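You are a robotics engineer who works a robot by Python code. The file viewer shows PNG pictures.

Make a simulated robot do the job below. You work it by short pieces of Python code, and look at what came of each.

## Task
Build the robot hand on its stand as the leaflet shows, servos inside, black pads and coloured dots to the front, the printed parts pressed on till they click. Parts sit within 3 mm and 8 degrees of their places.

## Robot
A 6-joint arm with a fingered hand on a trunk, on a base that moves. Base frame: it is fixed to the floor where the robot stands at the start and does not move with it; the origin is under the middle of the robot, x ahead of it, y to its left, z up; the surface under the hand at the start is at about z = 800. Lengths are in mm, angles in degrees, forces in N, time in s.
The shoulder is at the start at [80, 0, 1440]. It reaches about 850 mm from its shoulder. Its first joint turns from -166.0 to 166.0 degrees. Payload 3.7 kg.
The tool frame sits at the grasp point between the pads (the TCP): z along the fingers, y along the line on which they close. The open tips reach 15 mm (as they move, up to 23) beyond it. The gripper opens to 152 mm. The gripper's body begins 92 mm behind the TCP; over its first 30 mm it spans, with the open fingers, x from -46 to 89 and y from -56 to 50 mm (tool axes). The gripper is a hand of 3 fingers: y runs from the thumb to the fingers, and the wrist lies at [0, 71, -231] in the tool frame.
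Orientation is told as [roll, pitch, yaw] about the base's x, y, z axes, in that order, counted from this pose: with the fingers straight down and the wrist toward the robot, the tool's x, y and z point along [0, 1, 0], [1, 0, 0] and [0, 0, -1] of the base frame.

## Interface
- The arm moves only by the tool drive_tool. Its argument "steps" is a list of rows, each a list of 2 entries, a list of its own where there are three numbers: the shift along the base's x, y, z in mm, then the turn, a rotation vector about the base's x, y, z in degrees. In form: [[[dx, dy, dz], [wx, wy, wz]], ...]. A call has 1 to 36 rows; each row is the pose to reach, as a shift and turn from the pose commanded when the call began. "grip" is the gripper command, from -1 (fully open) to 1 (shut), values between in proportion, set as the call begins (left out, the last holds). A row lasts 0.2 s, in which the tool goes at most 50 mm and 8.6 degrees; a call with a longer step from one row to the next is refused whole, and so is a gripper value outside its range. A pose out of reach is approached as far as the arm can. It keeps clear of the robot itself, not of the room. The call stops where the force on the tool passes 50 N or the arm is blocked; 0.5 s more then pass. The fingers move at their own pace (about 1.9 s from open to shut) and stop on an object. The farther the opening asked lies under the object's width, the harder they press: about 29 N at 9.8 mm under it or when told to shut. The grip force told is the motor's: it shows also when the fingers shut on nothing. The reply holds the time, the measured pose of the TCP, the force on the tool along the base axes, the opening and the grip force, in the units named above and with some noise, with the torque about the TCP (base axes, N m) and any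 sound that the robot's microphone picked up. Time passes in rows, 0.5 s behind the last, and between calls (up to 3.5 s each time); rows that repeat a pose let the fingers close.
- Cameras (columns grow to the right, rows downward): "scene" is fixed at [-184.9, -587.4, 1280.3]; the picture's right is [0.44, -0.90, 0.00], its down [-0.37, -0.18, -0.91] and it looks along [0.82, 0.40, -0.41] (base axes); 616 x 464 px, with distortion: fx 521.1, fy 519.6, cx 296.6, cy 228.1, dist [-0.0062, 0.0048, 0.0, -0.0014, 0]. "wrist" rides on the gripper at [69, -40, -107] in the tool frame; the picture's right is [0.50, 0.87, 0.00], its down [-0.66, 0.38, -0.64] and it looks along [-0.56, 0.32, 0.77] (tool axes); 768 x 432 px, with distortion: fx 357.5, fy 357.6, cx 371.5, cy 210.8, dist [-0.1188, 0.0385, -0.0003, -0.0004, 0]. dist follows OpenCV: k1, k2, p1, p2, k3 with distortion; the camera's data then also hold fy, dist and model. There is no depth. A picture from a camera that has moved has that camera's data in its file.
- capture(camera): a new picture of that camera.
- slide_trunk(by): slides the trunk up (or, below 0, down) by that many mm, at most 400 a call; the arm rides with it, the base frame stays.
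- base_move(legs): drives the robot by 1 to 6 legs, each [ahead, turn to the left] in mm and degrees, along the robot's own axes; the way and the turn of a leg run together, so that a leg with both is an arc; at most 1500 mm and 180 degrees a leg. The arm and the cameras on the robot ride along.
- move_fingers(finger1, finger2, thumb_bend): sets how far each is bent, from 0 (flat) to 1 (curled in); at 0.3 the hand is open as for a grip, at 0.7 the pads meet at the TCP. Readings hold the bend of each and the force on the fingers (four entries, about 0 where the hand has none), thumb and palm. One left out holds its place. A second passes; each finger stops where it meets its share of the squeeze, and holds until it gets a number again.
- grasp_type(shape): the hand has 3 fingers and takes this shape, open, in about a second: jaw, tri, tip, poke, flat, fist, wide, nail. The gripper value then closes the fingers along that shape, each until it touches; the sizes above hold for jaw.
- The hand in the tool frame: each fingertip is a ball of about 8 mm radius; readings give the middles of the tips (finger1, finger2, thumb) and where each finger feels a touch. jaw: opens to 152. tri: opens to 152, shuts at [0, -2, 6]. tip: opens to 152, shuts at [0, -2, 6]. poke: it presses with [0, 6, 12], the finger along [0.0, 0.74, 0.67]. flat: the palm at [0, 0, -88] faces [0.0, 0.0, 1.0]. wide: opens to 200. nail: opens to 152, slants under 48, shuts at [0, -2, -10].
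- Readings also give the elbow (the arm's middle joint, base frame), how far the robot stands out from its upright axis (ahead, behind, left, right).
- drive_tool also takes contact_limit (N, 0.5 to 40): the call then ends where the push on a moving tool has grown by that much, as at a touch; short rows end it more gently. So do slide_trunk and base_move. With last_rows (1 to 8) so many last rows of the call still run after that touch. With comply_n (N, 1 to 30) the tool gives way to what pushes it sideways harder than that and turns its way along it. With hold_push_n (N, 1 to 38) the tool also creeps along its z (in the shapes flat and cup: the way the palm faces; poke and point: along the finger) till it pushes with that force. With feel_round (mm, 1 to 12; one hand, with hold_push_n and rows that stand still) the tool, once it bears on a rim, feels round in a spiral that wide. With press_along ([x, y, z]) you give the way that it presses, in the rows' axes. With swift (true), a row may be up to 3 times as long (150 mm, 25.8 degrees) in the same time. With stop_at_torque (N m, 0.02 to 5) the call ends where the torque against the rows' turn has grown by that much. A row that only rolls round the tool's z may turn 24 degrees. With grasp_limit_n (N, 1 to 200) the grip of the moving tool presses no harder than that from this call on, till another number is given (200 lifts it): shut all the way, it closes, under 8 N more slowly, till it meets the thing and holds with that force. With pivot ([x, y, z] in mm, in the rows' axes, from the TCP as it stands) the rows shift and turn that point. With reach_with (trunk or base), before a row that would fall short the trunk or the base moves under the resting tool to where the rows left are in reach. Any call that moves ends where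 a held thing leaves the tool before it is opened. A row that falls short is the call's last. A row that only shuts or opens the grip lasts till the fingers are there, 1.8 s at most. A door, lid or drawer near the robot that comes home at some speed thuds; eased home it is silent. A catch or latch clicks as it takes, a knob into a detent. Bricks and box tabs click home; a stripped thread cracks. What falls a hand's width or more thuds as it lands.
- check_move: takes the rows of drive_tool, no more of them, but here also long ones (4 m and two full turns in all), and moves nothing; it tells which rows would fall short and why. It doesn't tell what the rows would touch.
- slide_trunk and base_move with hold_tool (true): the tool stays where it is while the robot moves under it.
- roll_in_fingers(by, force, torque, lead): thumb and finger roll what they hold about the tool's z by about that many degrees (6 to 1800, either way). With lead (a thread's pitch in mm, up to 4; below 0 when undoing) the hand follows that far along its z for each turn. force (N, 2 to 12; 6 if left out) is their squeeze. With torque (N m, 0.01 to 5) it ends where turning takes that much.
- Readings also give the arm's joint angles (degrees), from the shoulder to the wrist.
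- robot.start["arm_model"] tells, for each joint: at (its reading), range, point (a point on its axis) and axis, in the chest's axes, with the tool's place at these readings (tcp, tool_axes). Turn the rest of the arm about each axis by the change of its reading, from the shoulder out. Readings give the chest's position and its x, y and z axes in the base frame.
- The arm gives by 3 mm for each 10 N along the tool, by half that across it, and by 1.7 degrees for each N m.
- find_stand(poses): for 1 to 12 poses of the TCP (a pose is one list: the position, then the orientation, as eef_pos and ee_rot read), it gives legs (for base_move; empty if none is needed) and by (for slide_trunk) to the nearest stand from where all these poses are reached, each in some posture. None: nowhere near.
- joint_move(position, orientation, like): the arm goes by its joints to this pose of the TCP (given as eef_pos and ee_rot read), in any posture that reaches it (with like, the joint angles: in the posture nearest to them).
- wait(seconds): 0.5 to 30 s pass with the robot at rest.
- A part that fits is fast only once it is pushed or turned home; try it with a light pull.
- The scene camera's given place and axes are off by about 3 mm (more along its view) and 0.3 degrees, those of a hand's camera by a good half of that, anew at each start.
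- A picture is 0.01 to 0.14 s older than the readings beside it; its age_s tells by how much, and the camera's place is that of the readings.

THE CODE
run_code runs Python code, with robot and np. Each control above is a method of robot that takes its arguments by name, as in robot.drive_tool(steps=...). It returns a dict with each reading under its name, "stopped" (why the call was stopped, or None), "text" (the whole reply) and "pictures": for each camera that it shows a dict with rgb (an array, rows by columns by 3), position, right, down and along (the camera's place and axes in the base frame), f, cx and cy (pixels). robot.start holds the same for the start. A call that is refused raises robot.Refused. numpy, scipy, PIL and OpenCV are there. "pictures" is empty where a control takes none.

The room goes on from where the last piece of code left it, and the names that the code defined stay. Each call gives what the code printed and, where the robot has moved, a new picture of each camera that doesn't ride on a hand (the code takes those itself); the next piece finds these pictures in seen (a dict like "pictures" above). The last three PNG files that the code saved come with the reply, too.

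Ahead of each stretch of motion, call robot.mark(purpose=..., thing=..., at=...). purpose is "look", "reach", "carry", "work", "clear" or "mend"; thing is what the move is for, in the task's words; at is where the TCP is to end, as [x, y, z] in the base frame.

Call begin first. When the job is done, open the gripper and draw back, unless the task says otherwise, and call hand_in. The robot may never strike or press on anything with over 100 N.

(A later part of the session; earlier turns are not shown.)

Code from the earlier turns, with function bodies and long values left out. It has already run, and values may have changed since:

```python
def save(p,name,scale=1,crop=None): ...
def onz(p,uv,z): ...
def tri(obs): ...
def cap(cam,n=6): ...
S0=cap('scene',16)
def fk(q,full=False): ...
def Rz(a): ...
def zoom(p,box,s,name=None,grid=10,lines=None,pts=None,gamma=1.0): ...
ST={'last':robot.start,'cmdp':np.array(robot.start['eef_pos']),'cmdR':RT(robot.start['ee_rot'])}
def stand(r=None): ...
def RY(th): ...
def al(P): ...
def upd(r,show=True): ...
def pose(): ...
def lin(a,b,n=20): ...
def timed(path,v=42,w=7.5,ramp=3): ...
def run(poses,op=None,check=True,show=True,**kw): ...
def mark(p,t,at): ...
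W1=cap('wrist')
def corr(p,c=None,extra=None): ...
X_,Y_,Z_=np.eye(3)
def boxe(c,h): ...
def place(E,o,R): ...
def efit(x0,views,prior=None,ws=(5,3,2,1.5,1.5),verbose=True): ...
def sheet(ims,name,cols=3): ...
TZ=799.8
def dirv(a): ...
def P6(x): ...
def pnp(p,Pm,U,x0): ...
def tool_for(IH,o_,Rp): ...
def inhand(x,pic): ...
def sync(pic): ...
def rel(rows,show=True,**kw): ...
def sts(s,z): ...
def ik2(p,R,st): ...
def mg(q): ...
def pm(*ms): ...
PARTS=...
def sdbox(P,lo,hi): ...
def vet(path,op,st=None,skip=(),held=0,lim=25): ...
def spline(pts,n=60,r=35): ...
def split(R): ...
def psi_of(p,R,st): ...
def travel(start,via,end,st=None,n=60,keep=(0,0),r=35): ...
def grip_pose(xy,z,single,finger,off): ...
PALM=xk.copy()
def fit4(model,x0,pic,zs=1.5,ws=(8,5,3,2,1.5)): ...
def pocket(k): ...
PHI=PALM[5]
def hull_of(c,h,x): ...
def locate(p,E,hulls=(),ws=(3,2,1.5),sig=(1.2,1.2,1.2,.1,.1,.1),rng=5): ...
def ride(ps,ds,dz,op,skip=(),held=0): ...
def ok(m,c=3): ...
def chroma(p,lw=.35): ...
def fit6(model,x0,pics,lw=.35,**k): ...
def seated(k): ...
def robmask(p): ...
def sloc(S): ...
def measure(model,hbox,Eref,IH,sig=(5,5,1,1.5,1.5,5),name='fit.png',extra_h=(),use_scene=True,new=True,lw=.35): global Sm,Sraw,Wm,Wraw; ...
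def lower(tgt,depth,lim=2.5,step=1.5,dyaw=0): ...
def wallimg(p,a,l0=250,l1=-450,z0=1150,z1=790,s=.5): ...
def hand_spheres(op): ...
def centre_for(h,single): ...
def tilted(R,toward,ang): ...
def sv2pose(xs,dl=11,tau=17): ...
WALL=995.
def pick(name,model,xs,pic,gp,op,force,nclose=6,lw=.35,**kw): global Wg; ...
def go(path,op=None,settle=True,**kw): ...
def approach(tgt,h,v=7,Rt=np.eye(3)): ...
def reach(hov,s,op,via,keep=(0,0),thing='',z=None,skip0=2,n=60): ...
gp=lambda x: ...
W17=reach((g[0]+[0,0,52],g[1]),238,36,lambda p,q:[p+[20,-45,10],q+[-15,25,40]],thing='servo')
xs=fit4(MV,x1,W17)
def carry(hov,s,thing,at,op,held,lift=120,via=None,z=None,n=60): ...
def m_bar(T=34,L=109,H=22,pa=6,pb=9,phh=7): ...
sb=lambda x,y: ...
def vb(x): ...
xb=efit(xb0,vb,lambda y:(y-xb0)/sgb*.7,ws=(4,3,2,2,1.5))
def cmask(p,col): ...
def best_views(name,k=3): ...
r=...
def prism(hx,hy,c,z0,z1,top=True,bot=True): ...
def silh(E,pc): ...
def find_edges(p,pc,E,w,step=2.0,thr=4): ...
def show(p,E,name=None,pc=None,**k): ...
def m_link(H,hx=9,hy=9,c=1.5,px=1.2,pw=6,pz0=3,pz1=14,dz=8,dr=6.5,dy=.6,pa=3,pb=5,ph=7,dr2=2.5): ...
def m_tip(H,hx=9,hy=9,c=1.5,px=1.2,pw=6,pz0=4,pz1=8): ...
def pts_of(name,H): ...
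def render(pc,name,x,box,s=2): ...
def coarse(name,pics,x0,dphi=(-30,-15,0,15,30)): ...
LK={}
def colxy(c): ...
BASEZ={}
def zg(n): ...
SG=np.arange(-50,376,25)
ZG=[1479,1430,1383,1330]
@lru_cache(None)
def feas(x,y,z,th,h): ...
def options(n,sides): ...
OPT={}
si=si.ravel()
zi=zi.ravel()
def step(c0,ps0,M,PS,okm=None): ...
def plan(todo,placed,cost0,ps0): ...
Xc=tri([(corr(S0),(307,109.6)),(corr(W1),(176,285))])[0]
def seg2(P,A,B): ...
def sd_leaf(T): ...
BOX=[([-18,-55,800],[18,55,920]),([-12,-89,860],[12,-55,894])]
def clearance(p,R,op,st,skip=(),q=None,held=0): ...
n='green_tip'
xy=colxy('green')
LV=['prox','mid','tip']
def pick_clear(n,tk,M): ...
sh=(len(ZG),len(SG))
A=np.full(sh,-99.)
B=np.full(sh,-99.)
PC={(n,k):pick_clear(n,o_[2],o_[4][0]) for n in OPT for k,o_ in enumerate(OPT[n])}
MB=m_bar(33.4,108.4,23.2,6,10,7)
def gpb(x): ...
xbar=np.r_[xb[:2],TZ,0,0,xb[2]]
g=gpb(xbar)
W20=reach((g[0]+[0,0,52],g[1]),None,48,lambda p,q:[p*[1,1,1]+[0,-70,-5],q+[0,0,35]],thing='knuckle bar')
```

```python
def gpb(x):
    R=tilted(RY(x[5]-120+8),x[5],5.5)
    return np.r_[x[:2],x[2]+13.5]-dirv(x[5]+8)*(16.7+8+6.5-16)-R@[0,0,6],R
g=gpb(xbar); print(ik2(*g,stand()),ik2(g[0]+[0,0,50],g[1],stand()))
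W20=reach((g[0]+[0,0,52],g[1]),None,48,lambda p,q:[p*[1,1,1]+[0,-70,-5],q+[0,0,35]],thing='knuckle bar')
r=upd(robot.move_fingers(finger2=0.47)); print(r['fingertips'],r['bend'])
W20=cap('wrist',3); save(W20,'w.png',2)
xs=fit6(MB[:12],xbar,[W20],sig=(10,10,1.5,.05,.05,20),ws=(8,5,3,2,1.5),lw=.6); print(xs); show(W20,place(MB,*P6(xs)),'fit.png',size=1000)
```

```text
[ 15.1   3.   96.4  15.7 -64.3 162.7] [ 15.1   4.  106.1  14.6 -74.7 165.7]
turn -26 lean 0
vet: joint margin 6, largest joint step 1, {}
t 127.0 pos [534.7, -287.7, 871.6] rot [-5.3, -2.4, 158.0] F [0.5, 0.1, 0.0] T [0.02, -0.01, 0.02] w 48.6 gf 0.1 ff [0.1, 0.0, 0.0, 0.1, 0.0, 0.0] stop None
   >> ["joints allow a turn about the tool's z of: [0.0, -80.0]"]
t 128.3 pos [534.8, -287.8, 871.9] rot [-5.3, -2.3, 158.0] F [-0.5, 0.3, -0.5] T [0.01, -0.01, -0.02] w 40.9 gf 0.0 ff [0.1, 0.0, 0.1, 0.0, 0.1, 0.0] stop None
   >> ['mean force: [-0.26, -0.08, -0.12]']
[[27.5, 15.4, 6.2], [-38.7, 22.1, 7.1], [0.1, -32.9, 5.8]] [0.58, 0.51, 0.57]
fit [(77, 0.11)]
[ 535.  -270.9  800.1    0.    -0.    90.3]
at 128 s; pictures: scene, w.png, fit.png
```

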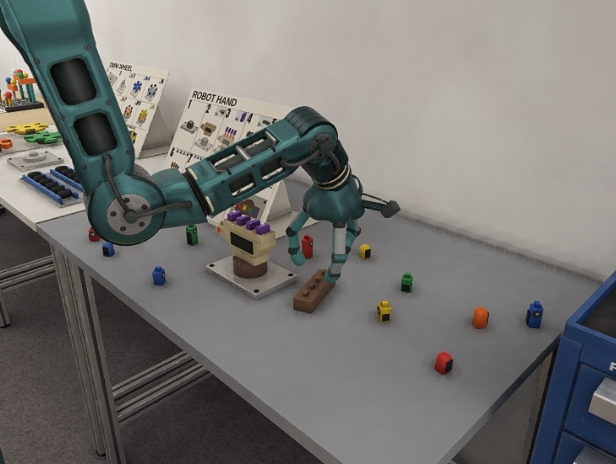

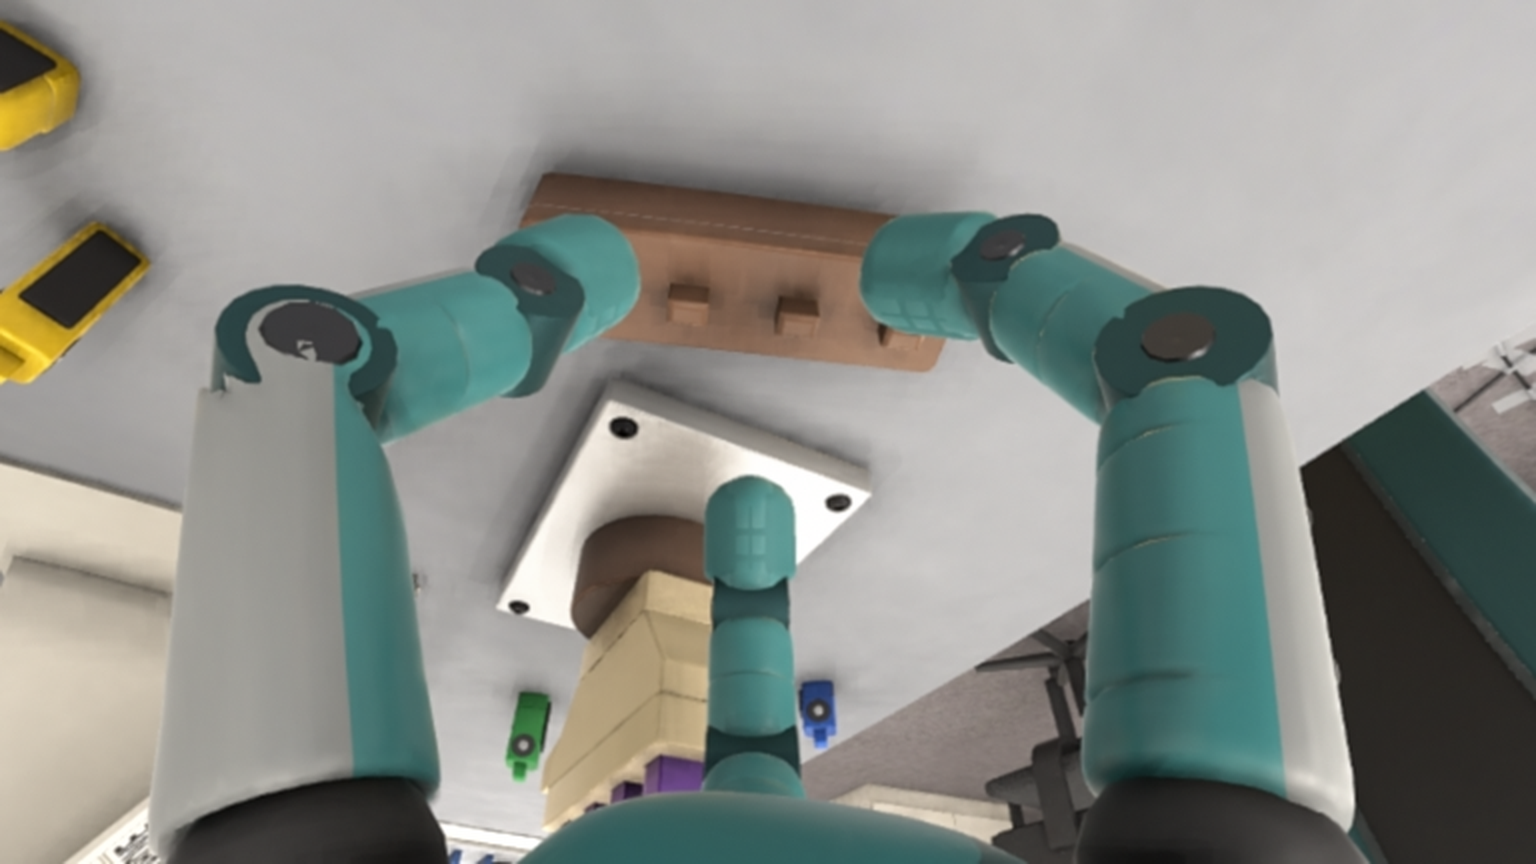

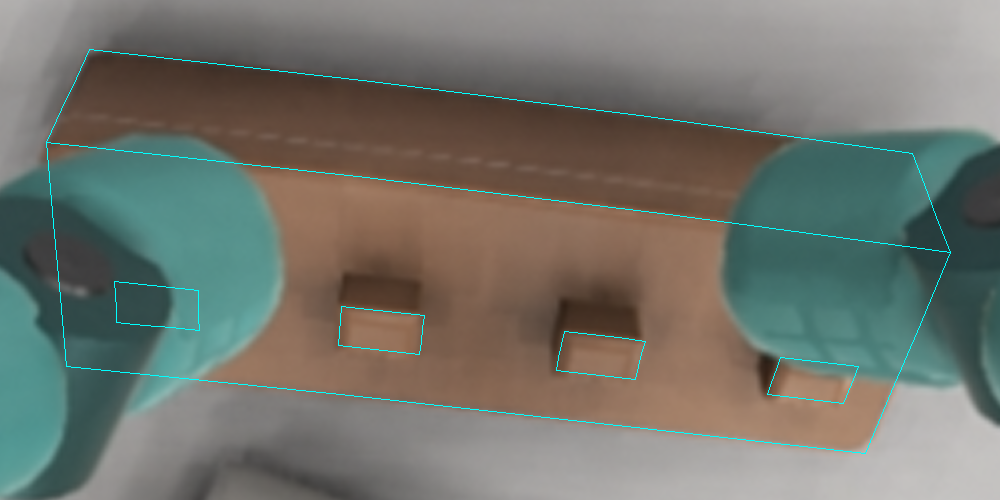

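```python
sync(W20); g=gpb(xs); a=(g[0]+[0,0,22],g[1]); vet(lin(pose(),a,3)+lin(a,g,3),60,skip=('bar',))
r=run(timed(lin(pose(),a)+lin(a,g),v=14,ramp=2)+[g],grasp_limit_n=12); print(r['fingertips'])
W21=cap('wrist',3); xs=fit6(MB[:12],xs,[W21],sig=(10,10,1.5,.05,.05,20),ws=(8,5,3,2,1.5),lw=.6); print(xs); I=inhand(xs,W21)
print([I[1].T@(np.array(t)-I[0]) for t in r['fingertips']])
r=upd(robot.move_fingers(finger2=0.7)); print(r['fingertips'],r['bend'])
r=upd(robot.wait(seconds=1.5)); print(r['fingertips'],r['bend'])
W22=cap('wrist',3); save(W22,'w.png',2)
```

```text
vet: joint margin 7, largest joint step 2, {'table': 2}
t 130.0 pos [536.3, -285.8, 819.2] rot [-5.0, -2.0, 158.6] F [-0.6, 0.3, 0.0] T [-0.01, -0.03, 0.03] w 40.9 gf 0.1 ff [0.1, 0.0, 0.0, 0.0, 0.0, 0.0] stop None
   >> ["joints allow a turn about the tool's z of: [0.0, -100.0]"]
[[27.5, 15.4, 6.2], [-45.3, 25.1, 5.7], [0.1, -32.9, 5.8]]
fit [(91, 0.14)]
[ 533.8 -270.9  802.2    0.    -0.    90.4]
[array([-32.9,  22. ,  10.2]), array([38. ,  4.1, 17.4]), array([-25.3, -33. ,  11.1])]
t 131.3 pos [536.2, -285.9, 819.3] rot [-5.0, -2.0, 158.6] F [0.3, -0.6, 0.2] T [0.02, -0.02, 0.0] w 40.9 gf 0.1 ff [0.0, 0.0, 0.0, 0.0, 0.0, 0.0] stop None
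   >> ['mean force: [0.03, 0.17, -0.01]']
[[27.5, 15.4, 6.2], [-34.7, 19.9, 9.8], [0.1, -32.9, 5.8]] [0.58, 0.52, 0.57]
t 132.8 pos [536.2, -285.8, 819.7] rot [-5.0, -2.0, 158.6] F [0.8, 0.1, 0.7] T [0.02, 0.0, 0.01] w 41.6 gf 1.3 ff [0.0, 1.6, 0.0, 0.1, 1.5, 0.1] stop None
   >> ['mean force: [-0.14, 0.13, 0.68]', 'touch: [-, [-21.7, 13.5, 10.6], [-5.9, -30.2, 6.5]]']
[[27.5, 15.4, 6.2], [-28.3, 15.8, 11.4], [0.1, -34.3, 7.2]] [0.58, 0.56, 0.57]
at 133 s; pictures: scene, w.png
```

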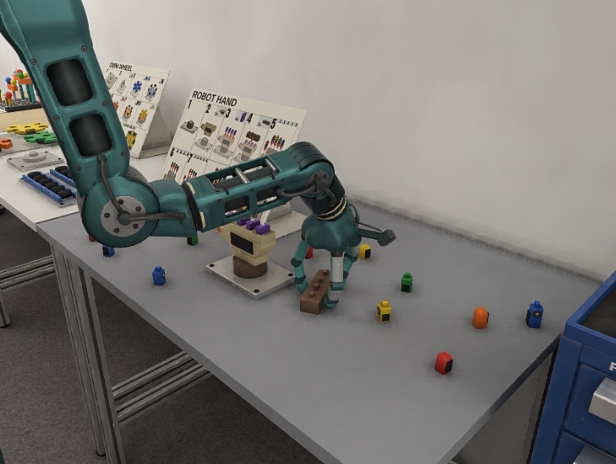

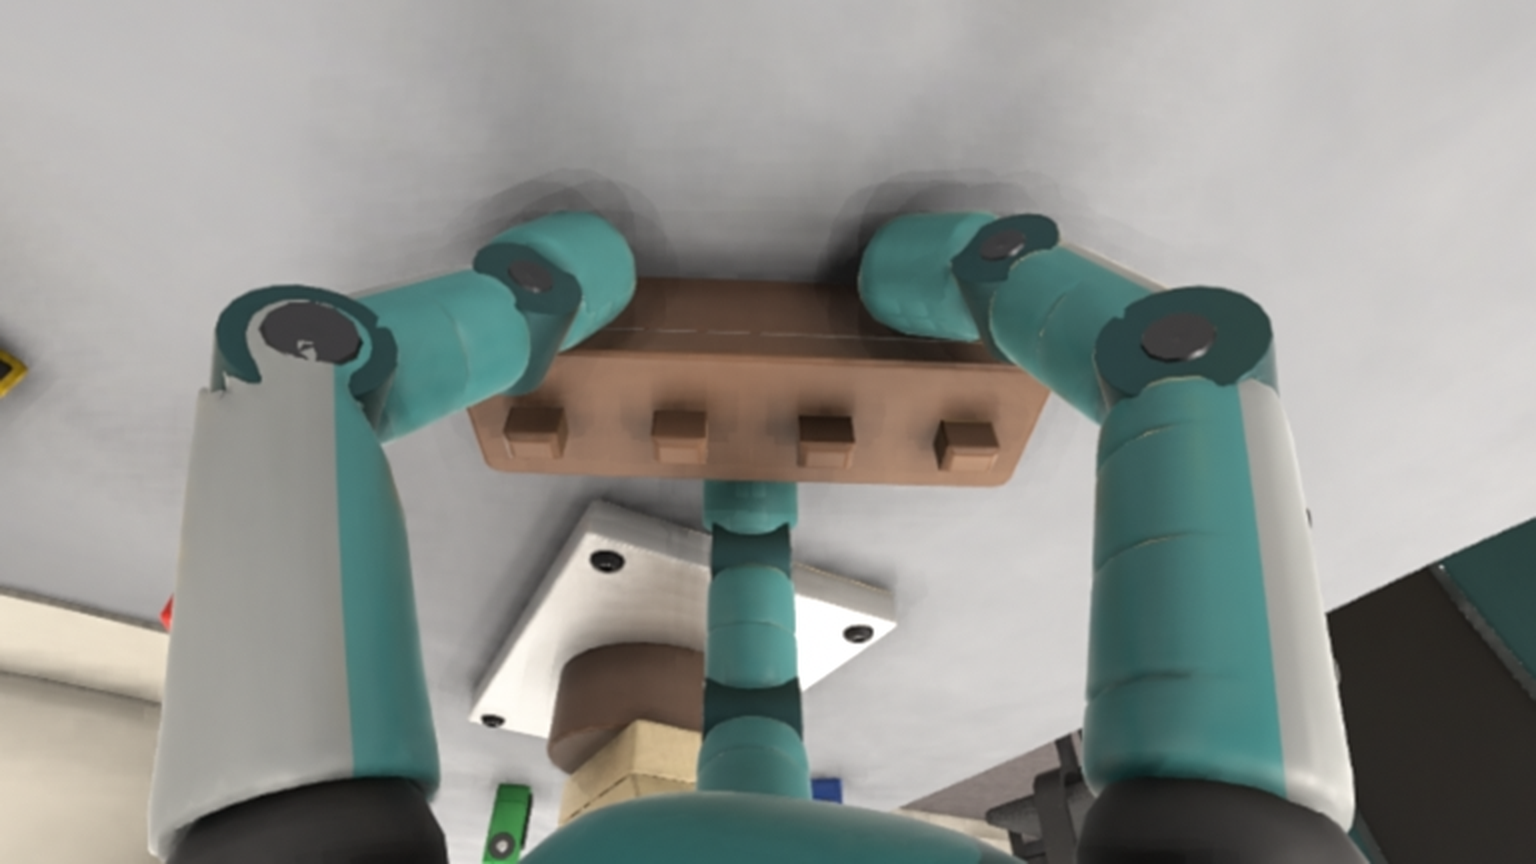

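```python
r=upd(robot.wait(seconds=2.0)); print(r['fingertips'],r['bend'])
W22=cap('wrist',3); save(W22,'w.png',2)
```

```text
t 134.8 pos [536.2, -285.8, 819.7] rot [-5.0, -2.0, 158.6] F [-0.1, 0.4, 0.4] T [0.01, -0.01, -0.04] w 41.6 gf 1.7 ff [0.0, 1.8, 0.0, 0.1, 1.6, 0.1] stop None
   >> ['mean force: [0.11, 0.16, 1.06]', 'touch: [-, [-21.8, 12.6, 11.1], [-6.1, -29.5, 6.6]]']
[[27.5, 15.4, 6.2], [-28.3, 15.8, 11.4], [0.1, -34.3, 7.2]] [0.58, 0.56, 0.57]
at 135 s; pictures: scene, w.png
```

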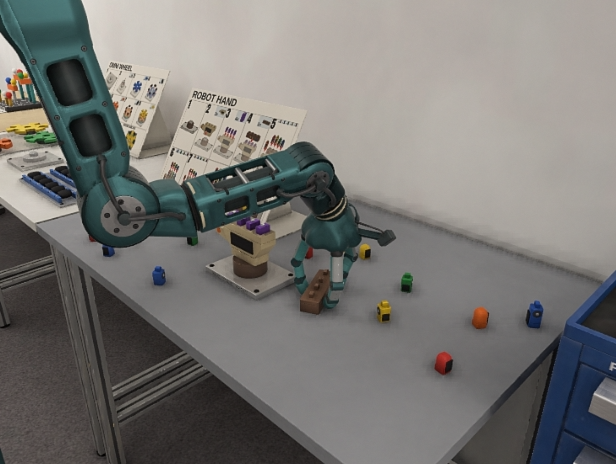

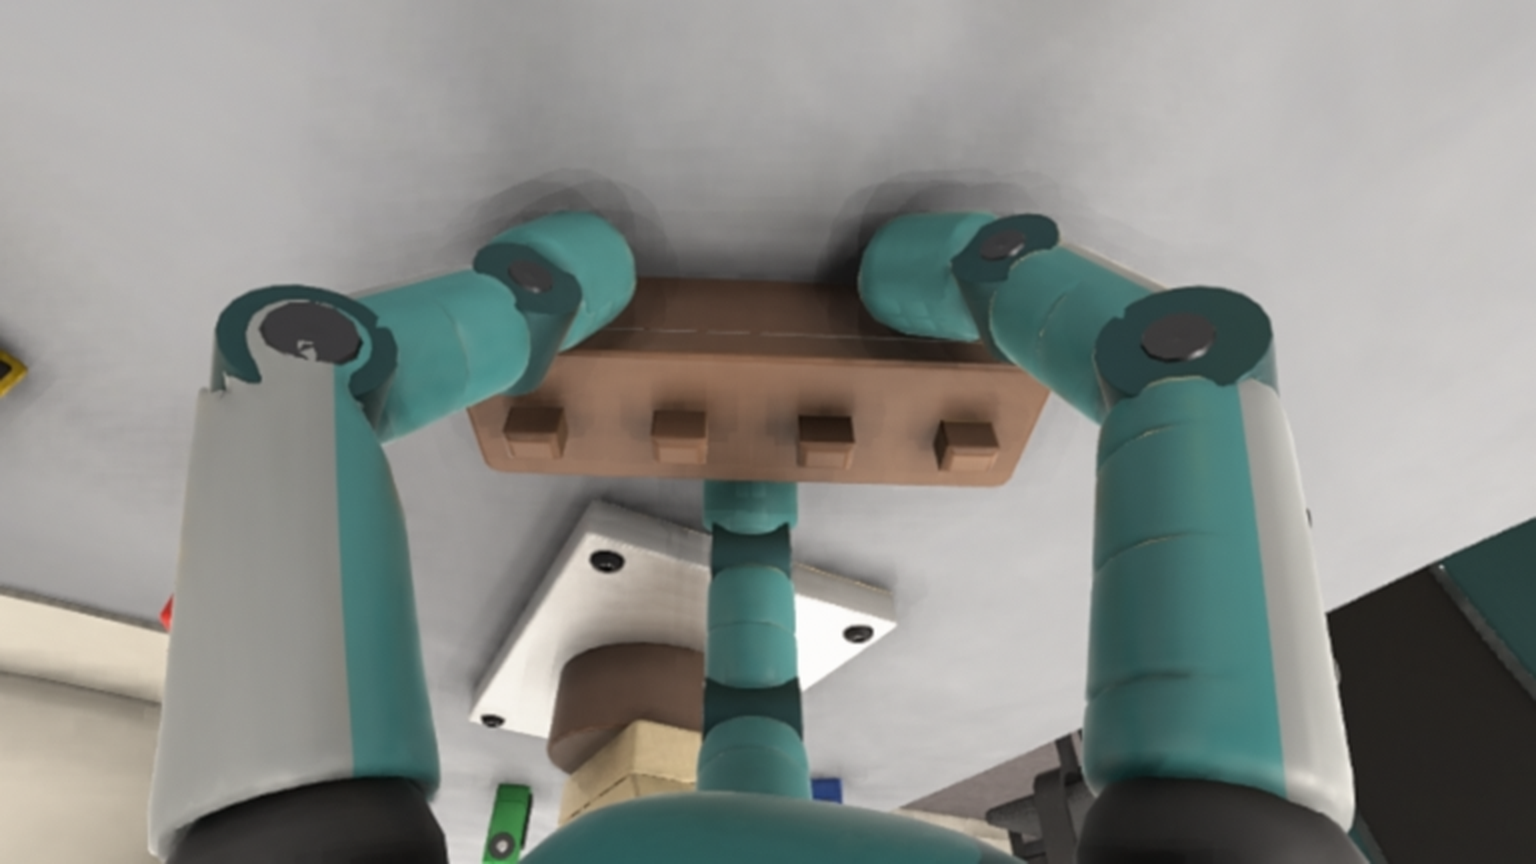

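```python
r=rel([[0,0,0]]*7,op=0,grasp_limit_n=10); print(r['fingertips'],r['bend'])
W22=cap('wrist',3); save(W22,'w.png',2)
def m_bar2(T=33.4,L=108.4,H=23.2,pa=6.4,pb=10.2,phh=6):
    E=boxe([0,0,H/2],[T/2,L/2,H/2])
    for k in range(4):
        y=(k-1.5)*27; E+=[([s*pa/2,y-pb/2,H],[s*pa/2,y+pb/2,H],s*X_,s*X_) for s in(1,-1)]+[([-pa/2,y+s*pb/2,H],[pa/2,y+s*pb/2,H],s*Y_,s*Y_) for s in(1,-1)]
        E+=[([s*pa/2,y+t*pb/2,H],[s*pa/2,y+t*pb/2,H+phh],2*s*X_,2*t*Y_) for s in(1,-1) for t in(1,-1)]
    return E
MB=m_bar2()
x0=np.r_[534.5,-275,800,0,0,96]
xh=fit6(MB,x0,[W22],sig=(5,5,1,2,2,10),ws=(14,10,7,5,3,2,1.5),lw=.6); print(xh); show(W22,place(MB,*P6(xh)),'fit.png',size=1200)
```

```text
t 136.7 pos [536.2, -285.9, 819.4] rot [-5.0, -2.0, 158.7] F [0.7, -0.9, 0.5] T [-0.02, -0.06, 0.0] w 34.1 gf 0.0 ff [0.1, 5.1, 0.1, 0.0, 5.7, 0.0] stop None
   >> ['mean force: [0.12, -0.34, 0.84]', 'touch: [-, [-22.6, 12.3, 8.5], [-4.5, -24.6, 9.2]]', "joints allow a turn about the tool's z of: [0.0, -100.0]"]
[[27.5, 15.4, 6.2], [-28.1, 15.6, 9.2], [-0.2, -27.8, 7.1]] [0.57, 0.56, 0.62]
fit [(160, 0.2)]
[ 533.2 -275.5  803.2    3.3    0.6   98.3]
at 137 s; pictures: scene, w.png, fit.png
```

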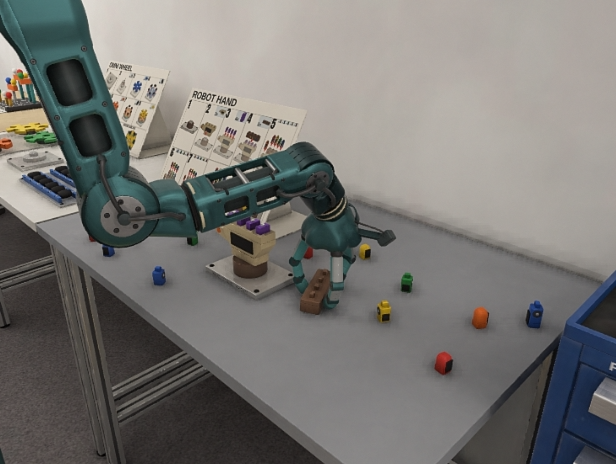

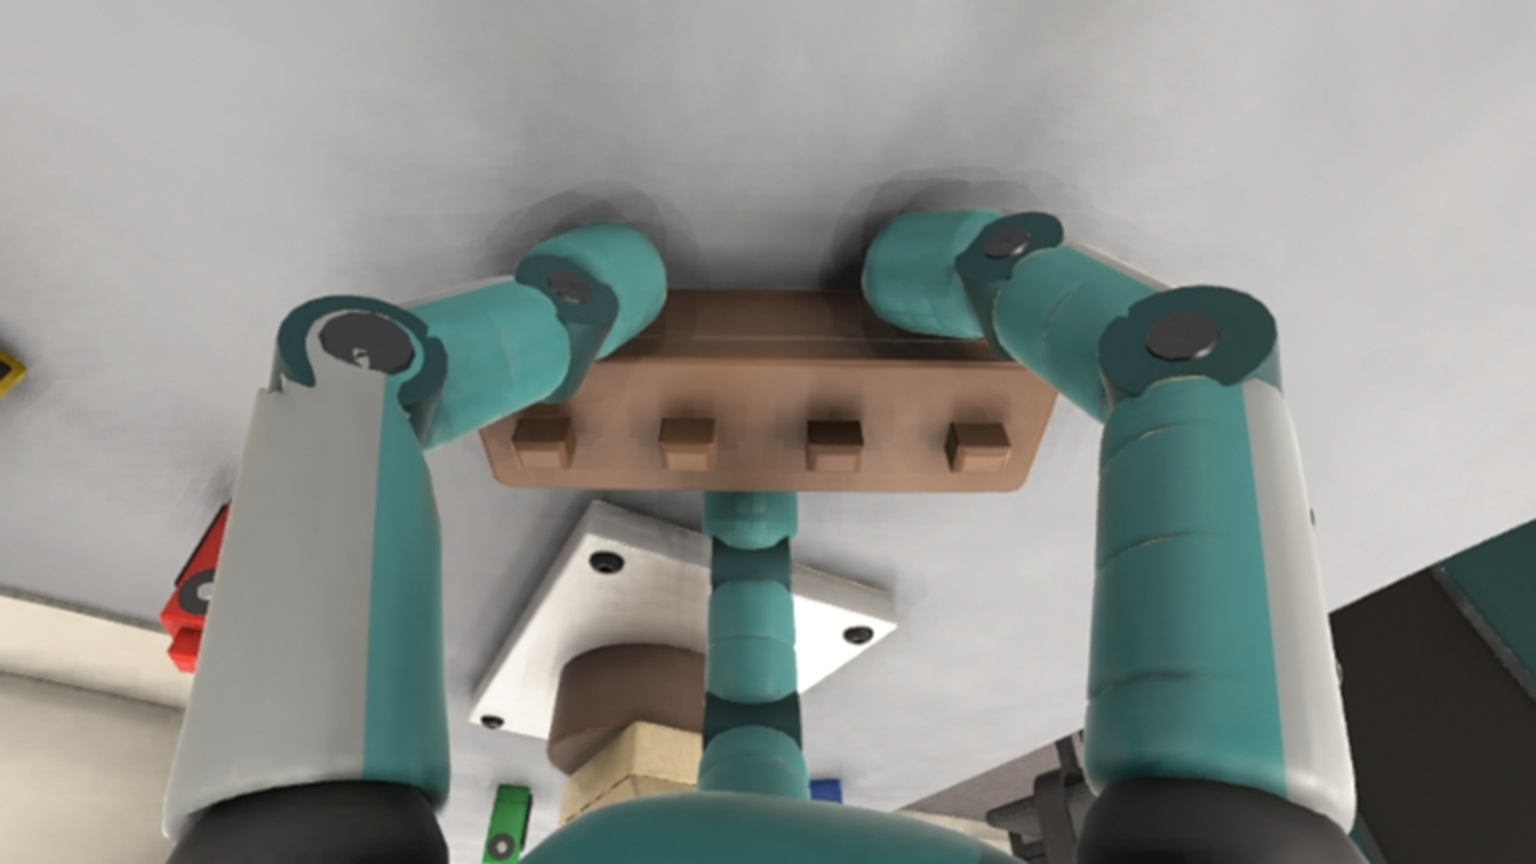

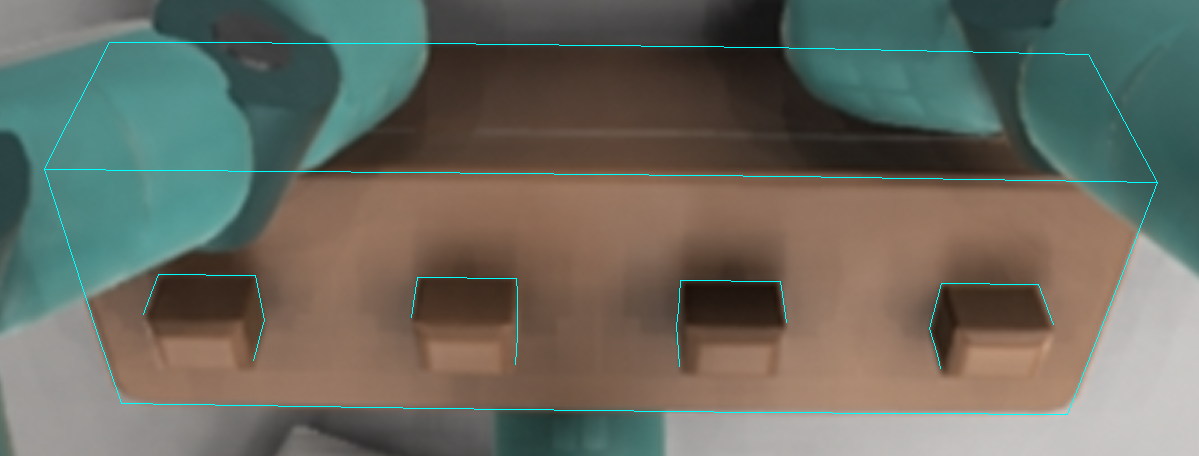

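```python
r=upd(robot.wait(seconds=1.5)); print(r['fingertips'],r['bend'])
```

```text
t 138.2 pos [536.2, -285.9, 819.1] rot [-5.0, -2.0, 158.5] F [0.0, 0.3, 0.4] T [0.01, -0.01, 0.01] w 28.3 gf 10.4 ff [0.0, 4.6, 0.1, 0.0, 4.7, 0.1] stop None
   >> ['mean force: [0.2, -0.24, 0.41]', 'touch: [-, [-34.1, 20.6, 7.2], [-5.8, -8.0, 7.2]]']
[[27.1, 16.0, 5.9], [-40.1, 23.0, 7.3], [0.6, -10.3, 8.1]] [0.58, 0.5, 0.7]
at 138 s; pictures: scene
```

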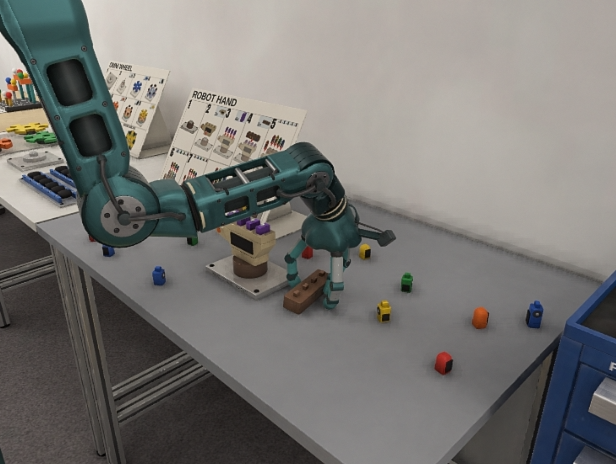

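```python
W23=cap('wrist',3); S10=cap('scene'); save(W23,'w.png',2); zoom(S10,(240,220,380,330),8,'a.png')
```

```text
at 138 s; pictures: w.png, a.png
```

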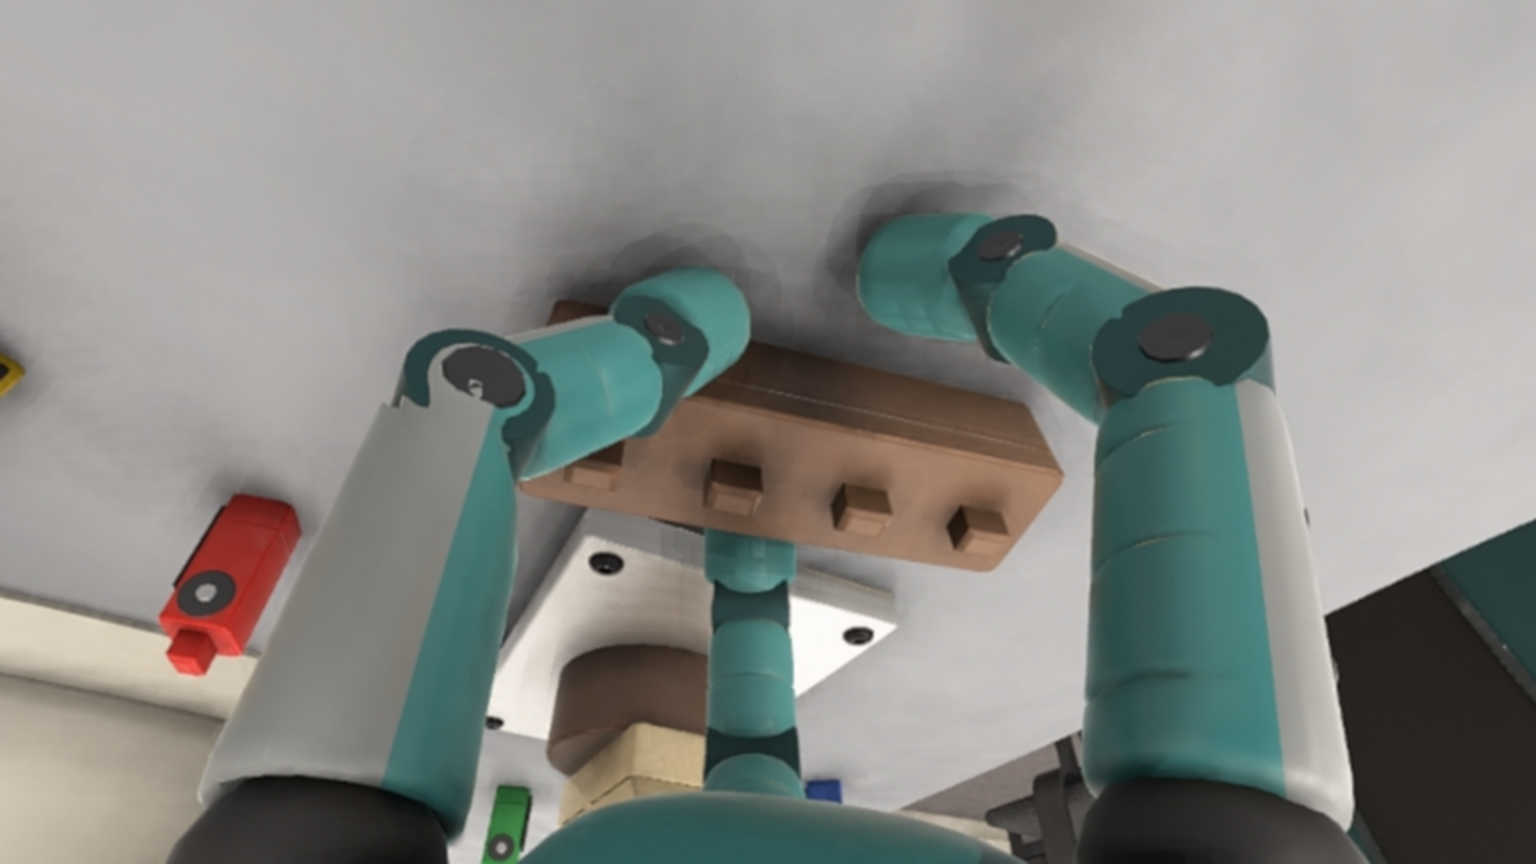

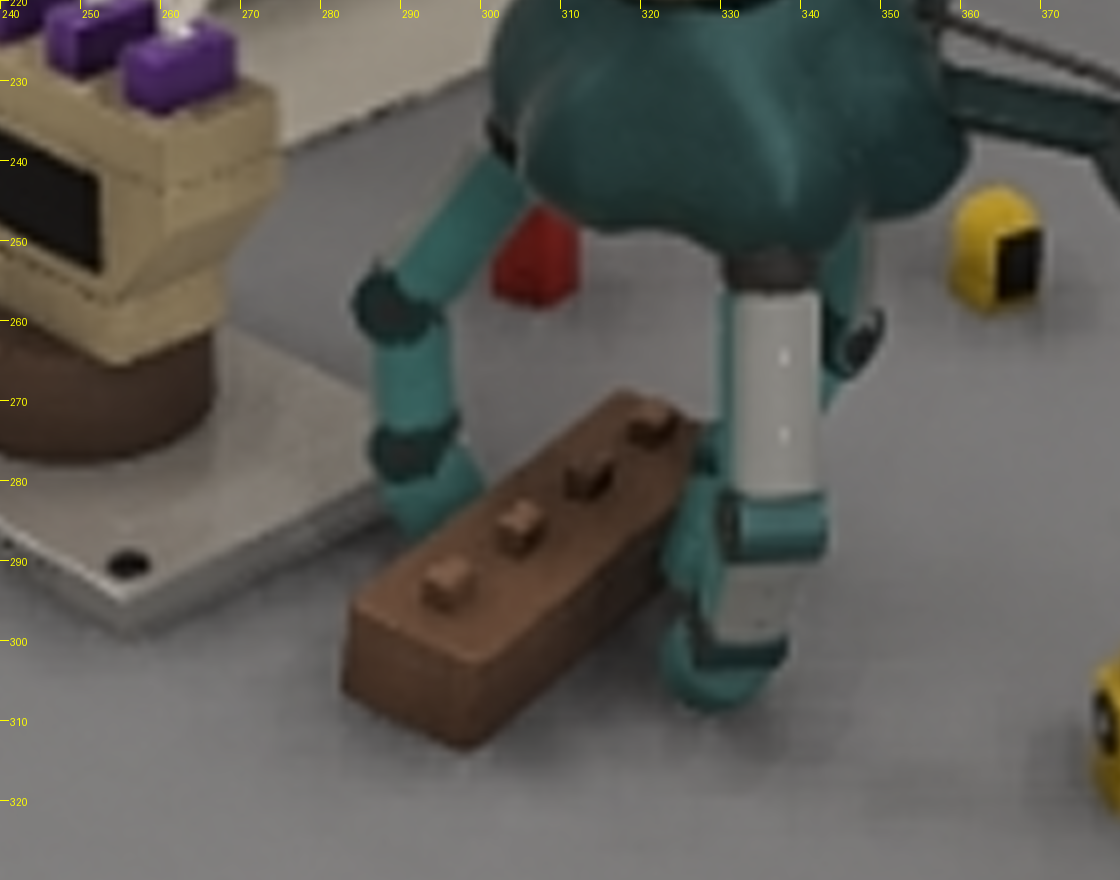

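```python
Pm=[[-16.7,54.2,0],[-16.7,54.2,23.2],[16.7,54.2,23.2],[-16.7,-54.2,0],[16.7,-54.2,23.2]]
xh=pnp(W23,Pm,np.array([(1027,403),(1064,472),(995,573),(558,300),(518,490)])/2-.25,np.r_[530,-265,800,0,0,80])
xh=fit6(MB,xh,[W23],sig=(5,5,2,3,3,10),ws=(4,3,2,1.5),lw=.6); print(xh); IH=inhand(xh,W23)
print([IH[1].T@(np.array(t)-IH[0]) for t in ST['last']['fingertips']])
sync(W23); o_,Rb=P6(xh); t=tool_for(IH,o_+[3,-10,0],Rz(20)@Rb); print(t[0],split(t[1]),ik2(*t,stand()))
vet(lin(pose(),t,5),60,skip=('bar',))
```

```text
pnp rms 0.8138147135416037
fit [(176, 0.4)]
[ 524.4 -260.6  804.1    7.3   -1.5   82. ]
[array([-42.7,   6.7,  14.2]), array([24.2, -2. , 10.1]), array([-23.2, -24.9,  10.5])]
[ 546.8 -289.1  820.2] (array([5.1, 2. , 0. ]), np.float64(358.68882774391636)) [ 16.9   7.7  90.7  27.5 -71.7 140.3]
vet: joint margin 14, largest joint step 5, {'table': 3}
at 138 s; pictures: none, as the robot has not moved
```

```python
mark('mend','knuckle bar',t[0])
t=tool_for(IH,o_+[3,-10,0],Rz(19)@Rb)
run(timed(lin(pose(),t),w=5))
r=rel([[0,0,0]]*4,op=84); print(r['fingertips'])
W24=cap('wrist',3); xs=fit6(MB,np.r_[o_[0]+3,o_[1]-10,801,0,0,101],[W24],sig=(10,10,2,.05,.05,20),ws=(14,10,7,5,3,2,1.5),lw=.6); print(xs); show(W24,place(MB,*P6(xs)),'fit.png',size=1200)
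```

```text
t 140.0 pos [546.0, -289.2, 818.6] rot [-4.8, -1.9, 177.4] F [0.5, -1.0, 0.8] T [-0.02, 0.01, -0.02] w 28.7 gf 10.0 ff [0.1, 11.2, 0.0, 0.0, 11.2, 0.1] stop None
   >> ['touch: [-, [-34.3, 21.5, 5.9], [-4.9, -7.4, 4.7]]', "joints allow a turn about the tool's z of: [20.0, -90.0]"]
t 141.6 pos [546.0, -289.0, 818.8] rot [-4.8, -2.0, 177.2] F [0.7, 0.5, 0.1] T [-0.01, -0.02, -0.02] w 83.5 gf 0.0 ff [0.1, 0.0, 0.1, 0.0, 0.0, 0.1] stop None
   >> ['mean force: [-0.03, -0.04, -0.21]', "joints allow a turn about the tool's z of: [20.0, -90.0]"]
[[43.3, 24.8, 6.5], [-43.6, 24.8, 6.1], [-1.0, -49.8, 6.3]]
fit [(56, 0.55)]
[ 525.2 -262.2  794.4    0.    -0.   103.2]
at 142 s; pictures: scene, fit.png
```

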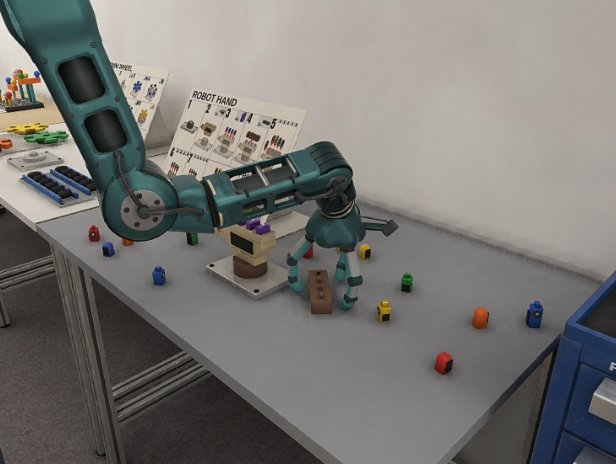

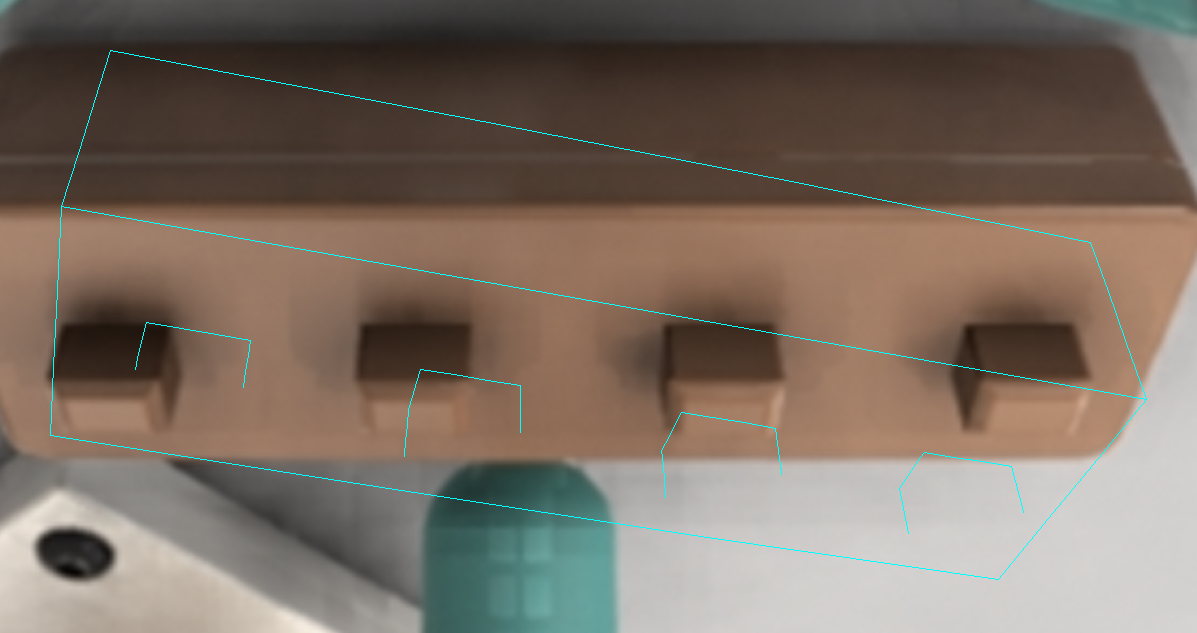

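```python
xs=fit6(MB,np.r_[533,-272,801,0,0,117.5],[W24],sig=(10,10,2,.05,.05,20),ws=(14,10,7,5,3,2,1.5),lw=.6); print(xs)
im=show(W24,place(MB,*P6(xs)),'fit0.png',size=1200); sync(W24)
Rg=tilted(RY(xs[5]-120),xs[5],2); g=(np.r_[xs[:2],xs[2]+13.5]-dirv(xs[5])*8.6-Rg@[0,0,6],Rg); print(g[0]-pose()[0])
if np.linalg.norm(g[0]-pose()[0])<22:
    mark('reach','knuckle bar',g[0])
    run(timed(lin(pose(),g),v=8,ramp=1),op=66,show=False)
    r=rel([[0,0,0]]*9,op=0,grasp_limit_n=10); print(r['fingertips'],r['bend'])
    W25=cap('wrist',3); xh=fit6(MB,xs,[W25],sig=(5,5,1,2,2,10),ws=(14,10,7,5,3,2,1.5),lw=.6); print(xh); show(W25,place(MB,*P6(xh)),'fit.png',size=1200)
```

```text
fit [(240, 0.4)]
[ 536.2 -276.8  800.9    0.     0.2  117.4]
[-6.4  3.6  0.3]
t 145.0 pos [539.8, -285.8, 819.0] rot [-1.8, -1.0, 177.6] F [1.6, 0.7, 0.7] T [-0.05, -0.01, 0.01] w 43.3 gf 10.0 ff [6.5, 10.3, 0.1, 0.0, 3.8, 0.0] stop None
   >> ['mean force: [-0.02, -0.02, -0.12]', 'touch: [[17.4, 14.8, 5.7], [-24.3, 13.8, 5.9], [-5.0, -23.3, 5.0]]', "joints allow a turn about the tool's z of: [20.0, -80.0]"]
[[22.5, 13.4, 4.5], [-28.6, 16.5, 6.8], [0.2, -25.5, 4.2]] [0.61, 0.57, 0.59]
fit [(153, 0.19)]
[ 537.  -277.9  802.4   -2.3   -1.1  117.3]
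at 145 s; pictures: scene, fit0.png, fit.png
```

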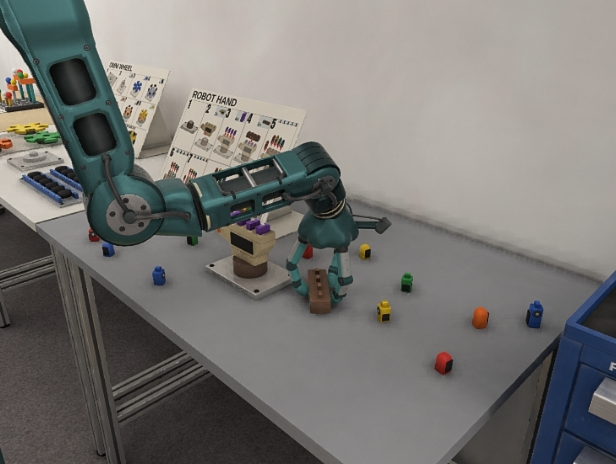

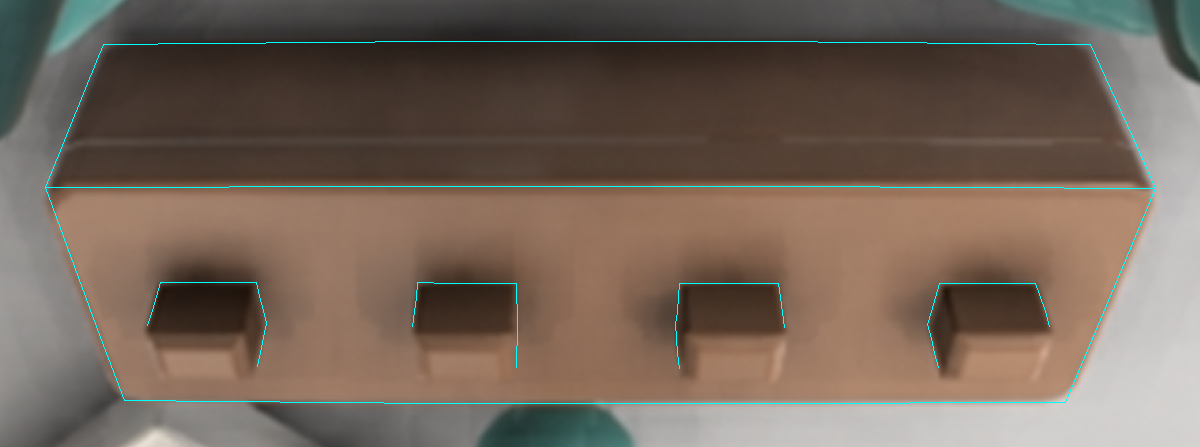

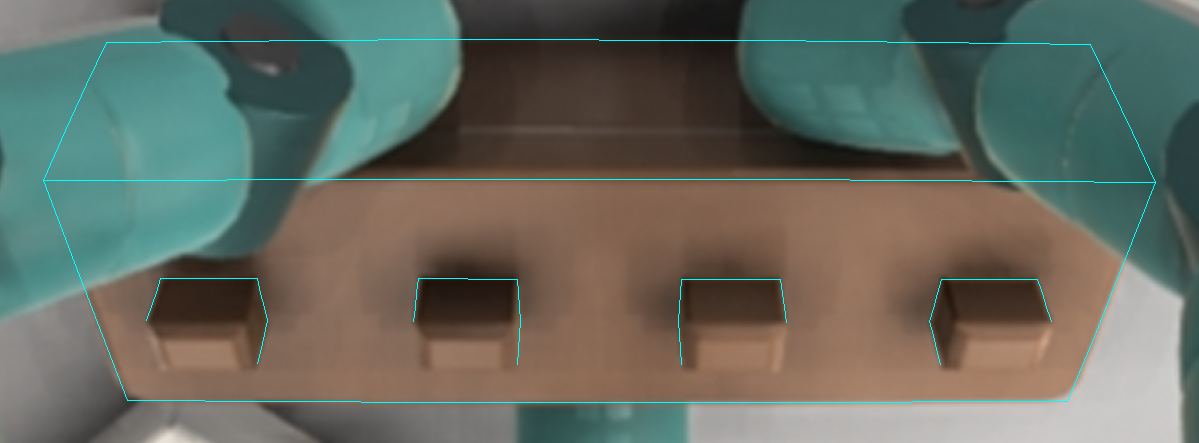

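```python
def m_bar2(T=33.4,L=108.4,H=23.2,pa=6.4,pb=10.2,phh=6,b=.6):
    E=[]
    for s in(1,-1):
        E+=[([s*T/2,-L/2+3,0],[s*T/2,L/2-3,0],s*X_,s*X_),([-T/2+3,s*L/2,0],[T/2-3,s*L/2,0],s*Y_,s*Y_)]
        E+=[([s*(T/2-b*.3),-L/2+3,H-b*.3],[s*(T/2-b*.3),L/2-3,H-b*.3],2*s*X_,2*Z_),([-T/2+3,s*(L/2-b*.3),H-b*.3],[T/2-3,s*(L/2-b*.3),H-b*.3],2*s*Y_,2*Z_)]
        E+=[([s*(T/2-.8),t*(L/2-.8),1],[s*(T/2-.8),t*(L/2-.8),H-2],2*s*X_,2*t*Y_) for t in(1,-1)]
    for k in range(4):
        y=(k-1.5)*27
        for s in(1,-1):
            E+=[([s*pa/2,y-pb/2,z],[s*pa/2,y+pb/2,z],s*X_,s*X_) for z in(H,H+phh)]+[([-pa/2,y+s*pb/2,H],[pa/2,y+s*pb/2,H],s*Y_,s*Y_)]
            E+=[([s*pa/2,y+t*pb/2,H],[s*pa/2,y+t*pb/2,H+phh],2*s*X_,2*t*Y_) for t in(1,-1)]
    return E
pics=[chroma(p,.6) for p in(W24,W21,W20,W17)]
y0=np.r_[33.4,108.4,23.2,6.4,10.2,6, xs[[0,1,2,5]], 533.8,-270.9,802.2,90.4, 535,-270.9,800.1,90.3, 533.8,-270.1,800,90.2]
sg_=np.r_[1,1,1,.7,.7,1,np.tile([3,3,1.5,3],4)]
def vb(y): 
    M=m_bar2(*y[:6]); return [(p,corr(p),place(M,y[6+4*i:9+4*i],Rz(y[9+4*i]))) for i,p in enumerate(pics)]
y=efit(y0,vb,lambda y:(y-y0)/sg_*.7,ws=(3,2,2,1.5)); print(y); BD=y[:6]; MB=m_bar2(*BD)
sheet([show(p,E,pc=pc,size=900) for p,pc,E in vb(y)],'fitb.png',2)
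xh=fit6(MB,xh,[W25],sig=(5,5,1,2,2,10),ws=(4,3,2,1.5),lw=.6); print(xh); IH=inhand(xh,W25); PARTS.pop('bar')
```

```text
fit [(260, 0.08), (220, 0.09), (100, 0.08), (100, 0.13)]
[  33.6  109.5   23.6    6.5   10.     6.9  536.6 -277.1  801.   117.3  533.6 -270.   801.5   90.1  535.5 -271.   800.2   90.3  535.4 -269.5  800.2
   90.1]
fit [(192, 0.1)]
[ 536.6 -277.   801.7   -0.6   -0.4  117.3]
at 145 s; pictures: fitb.png
```

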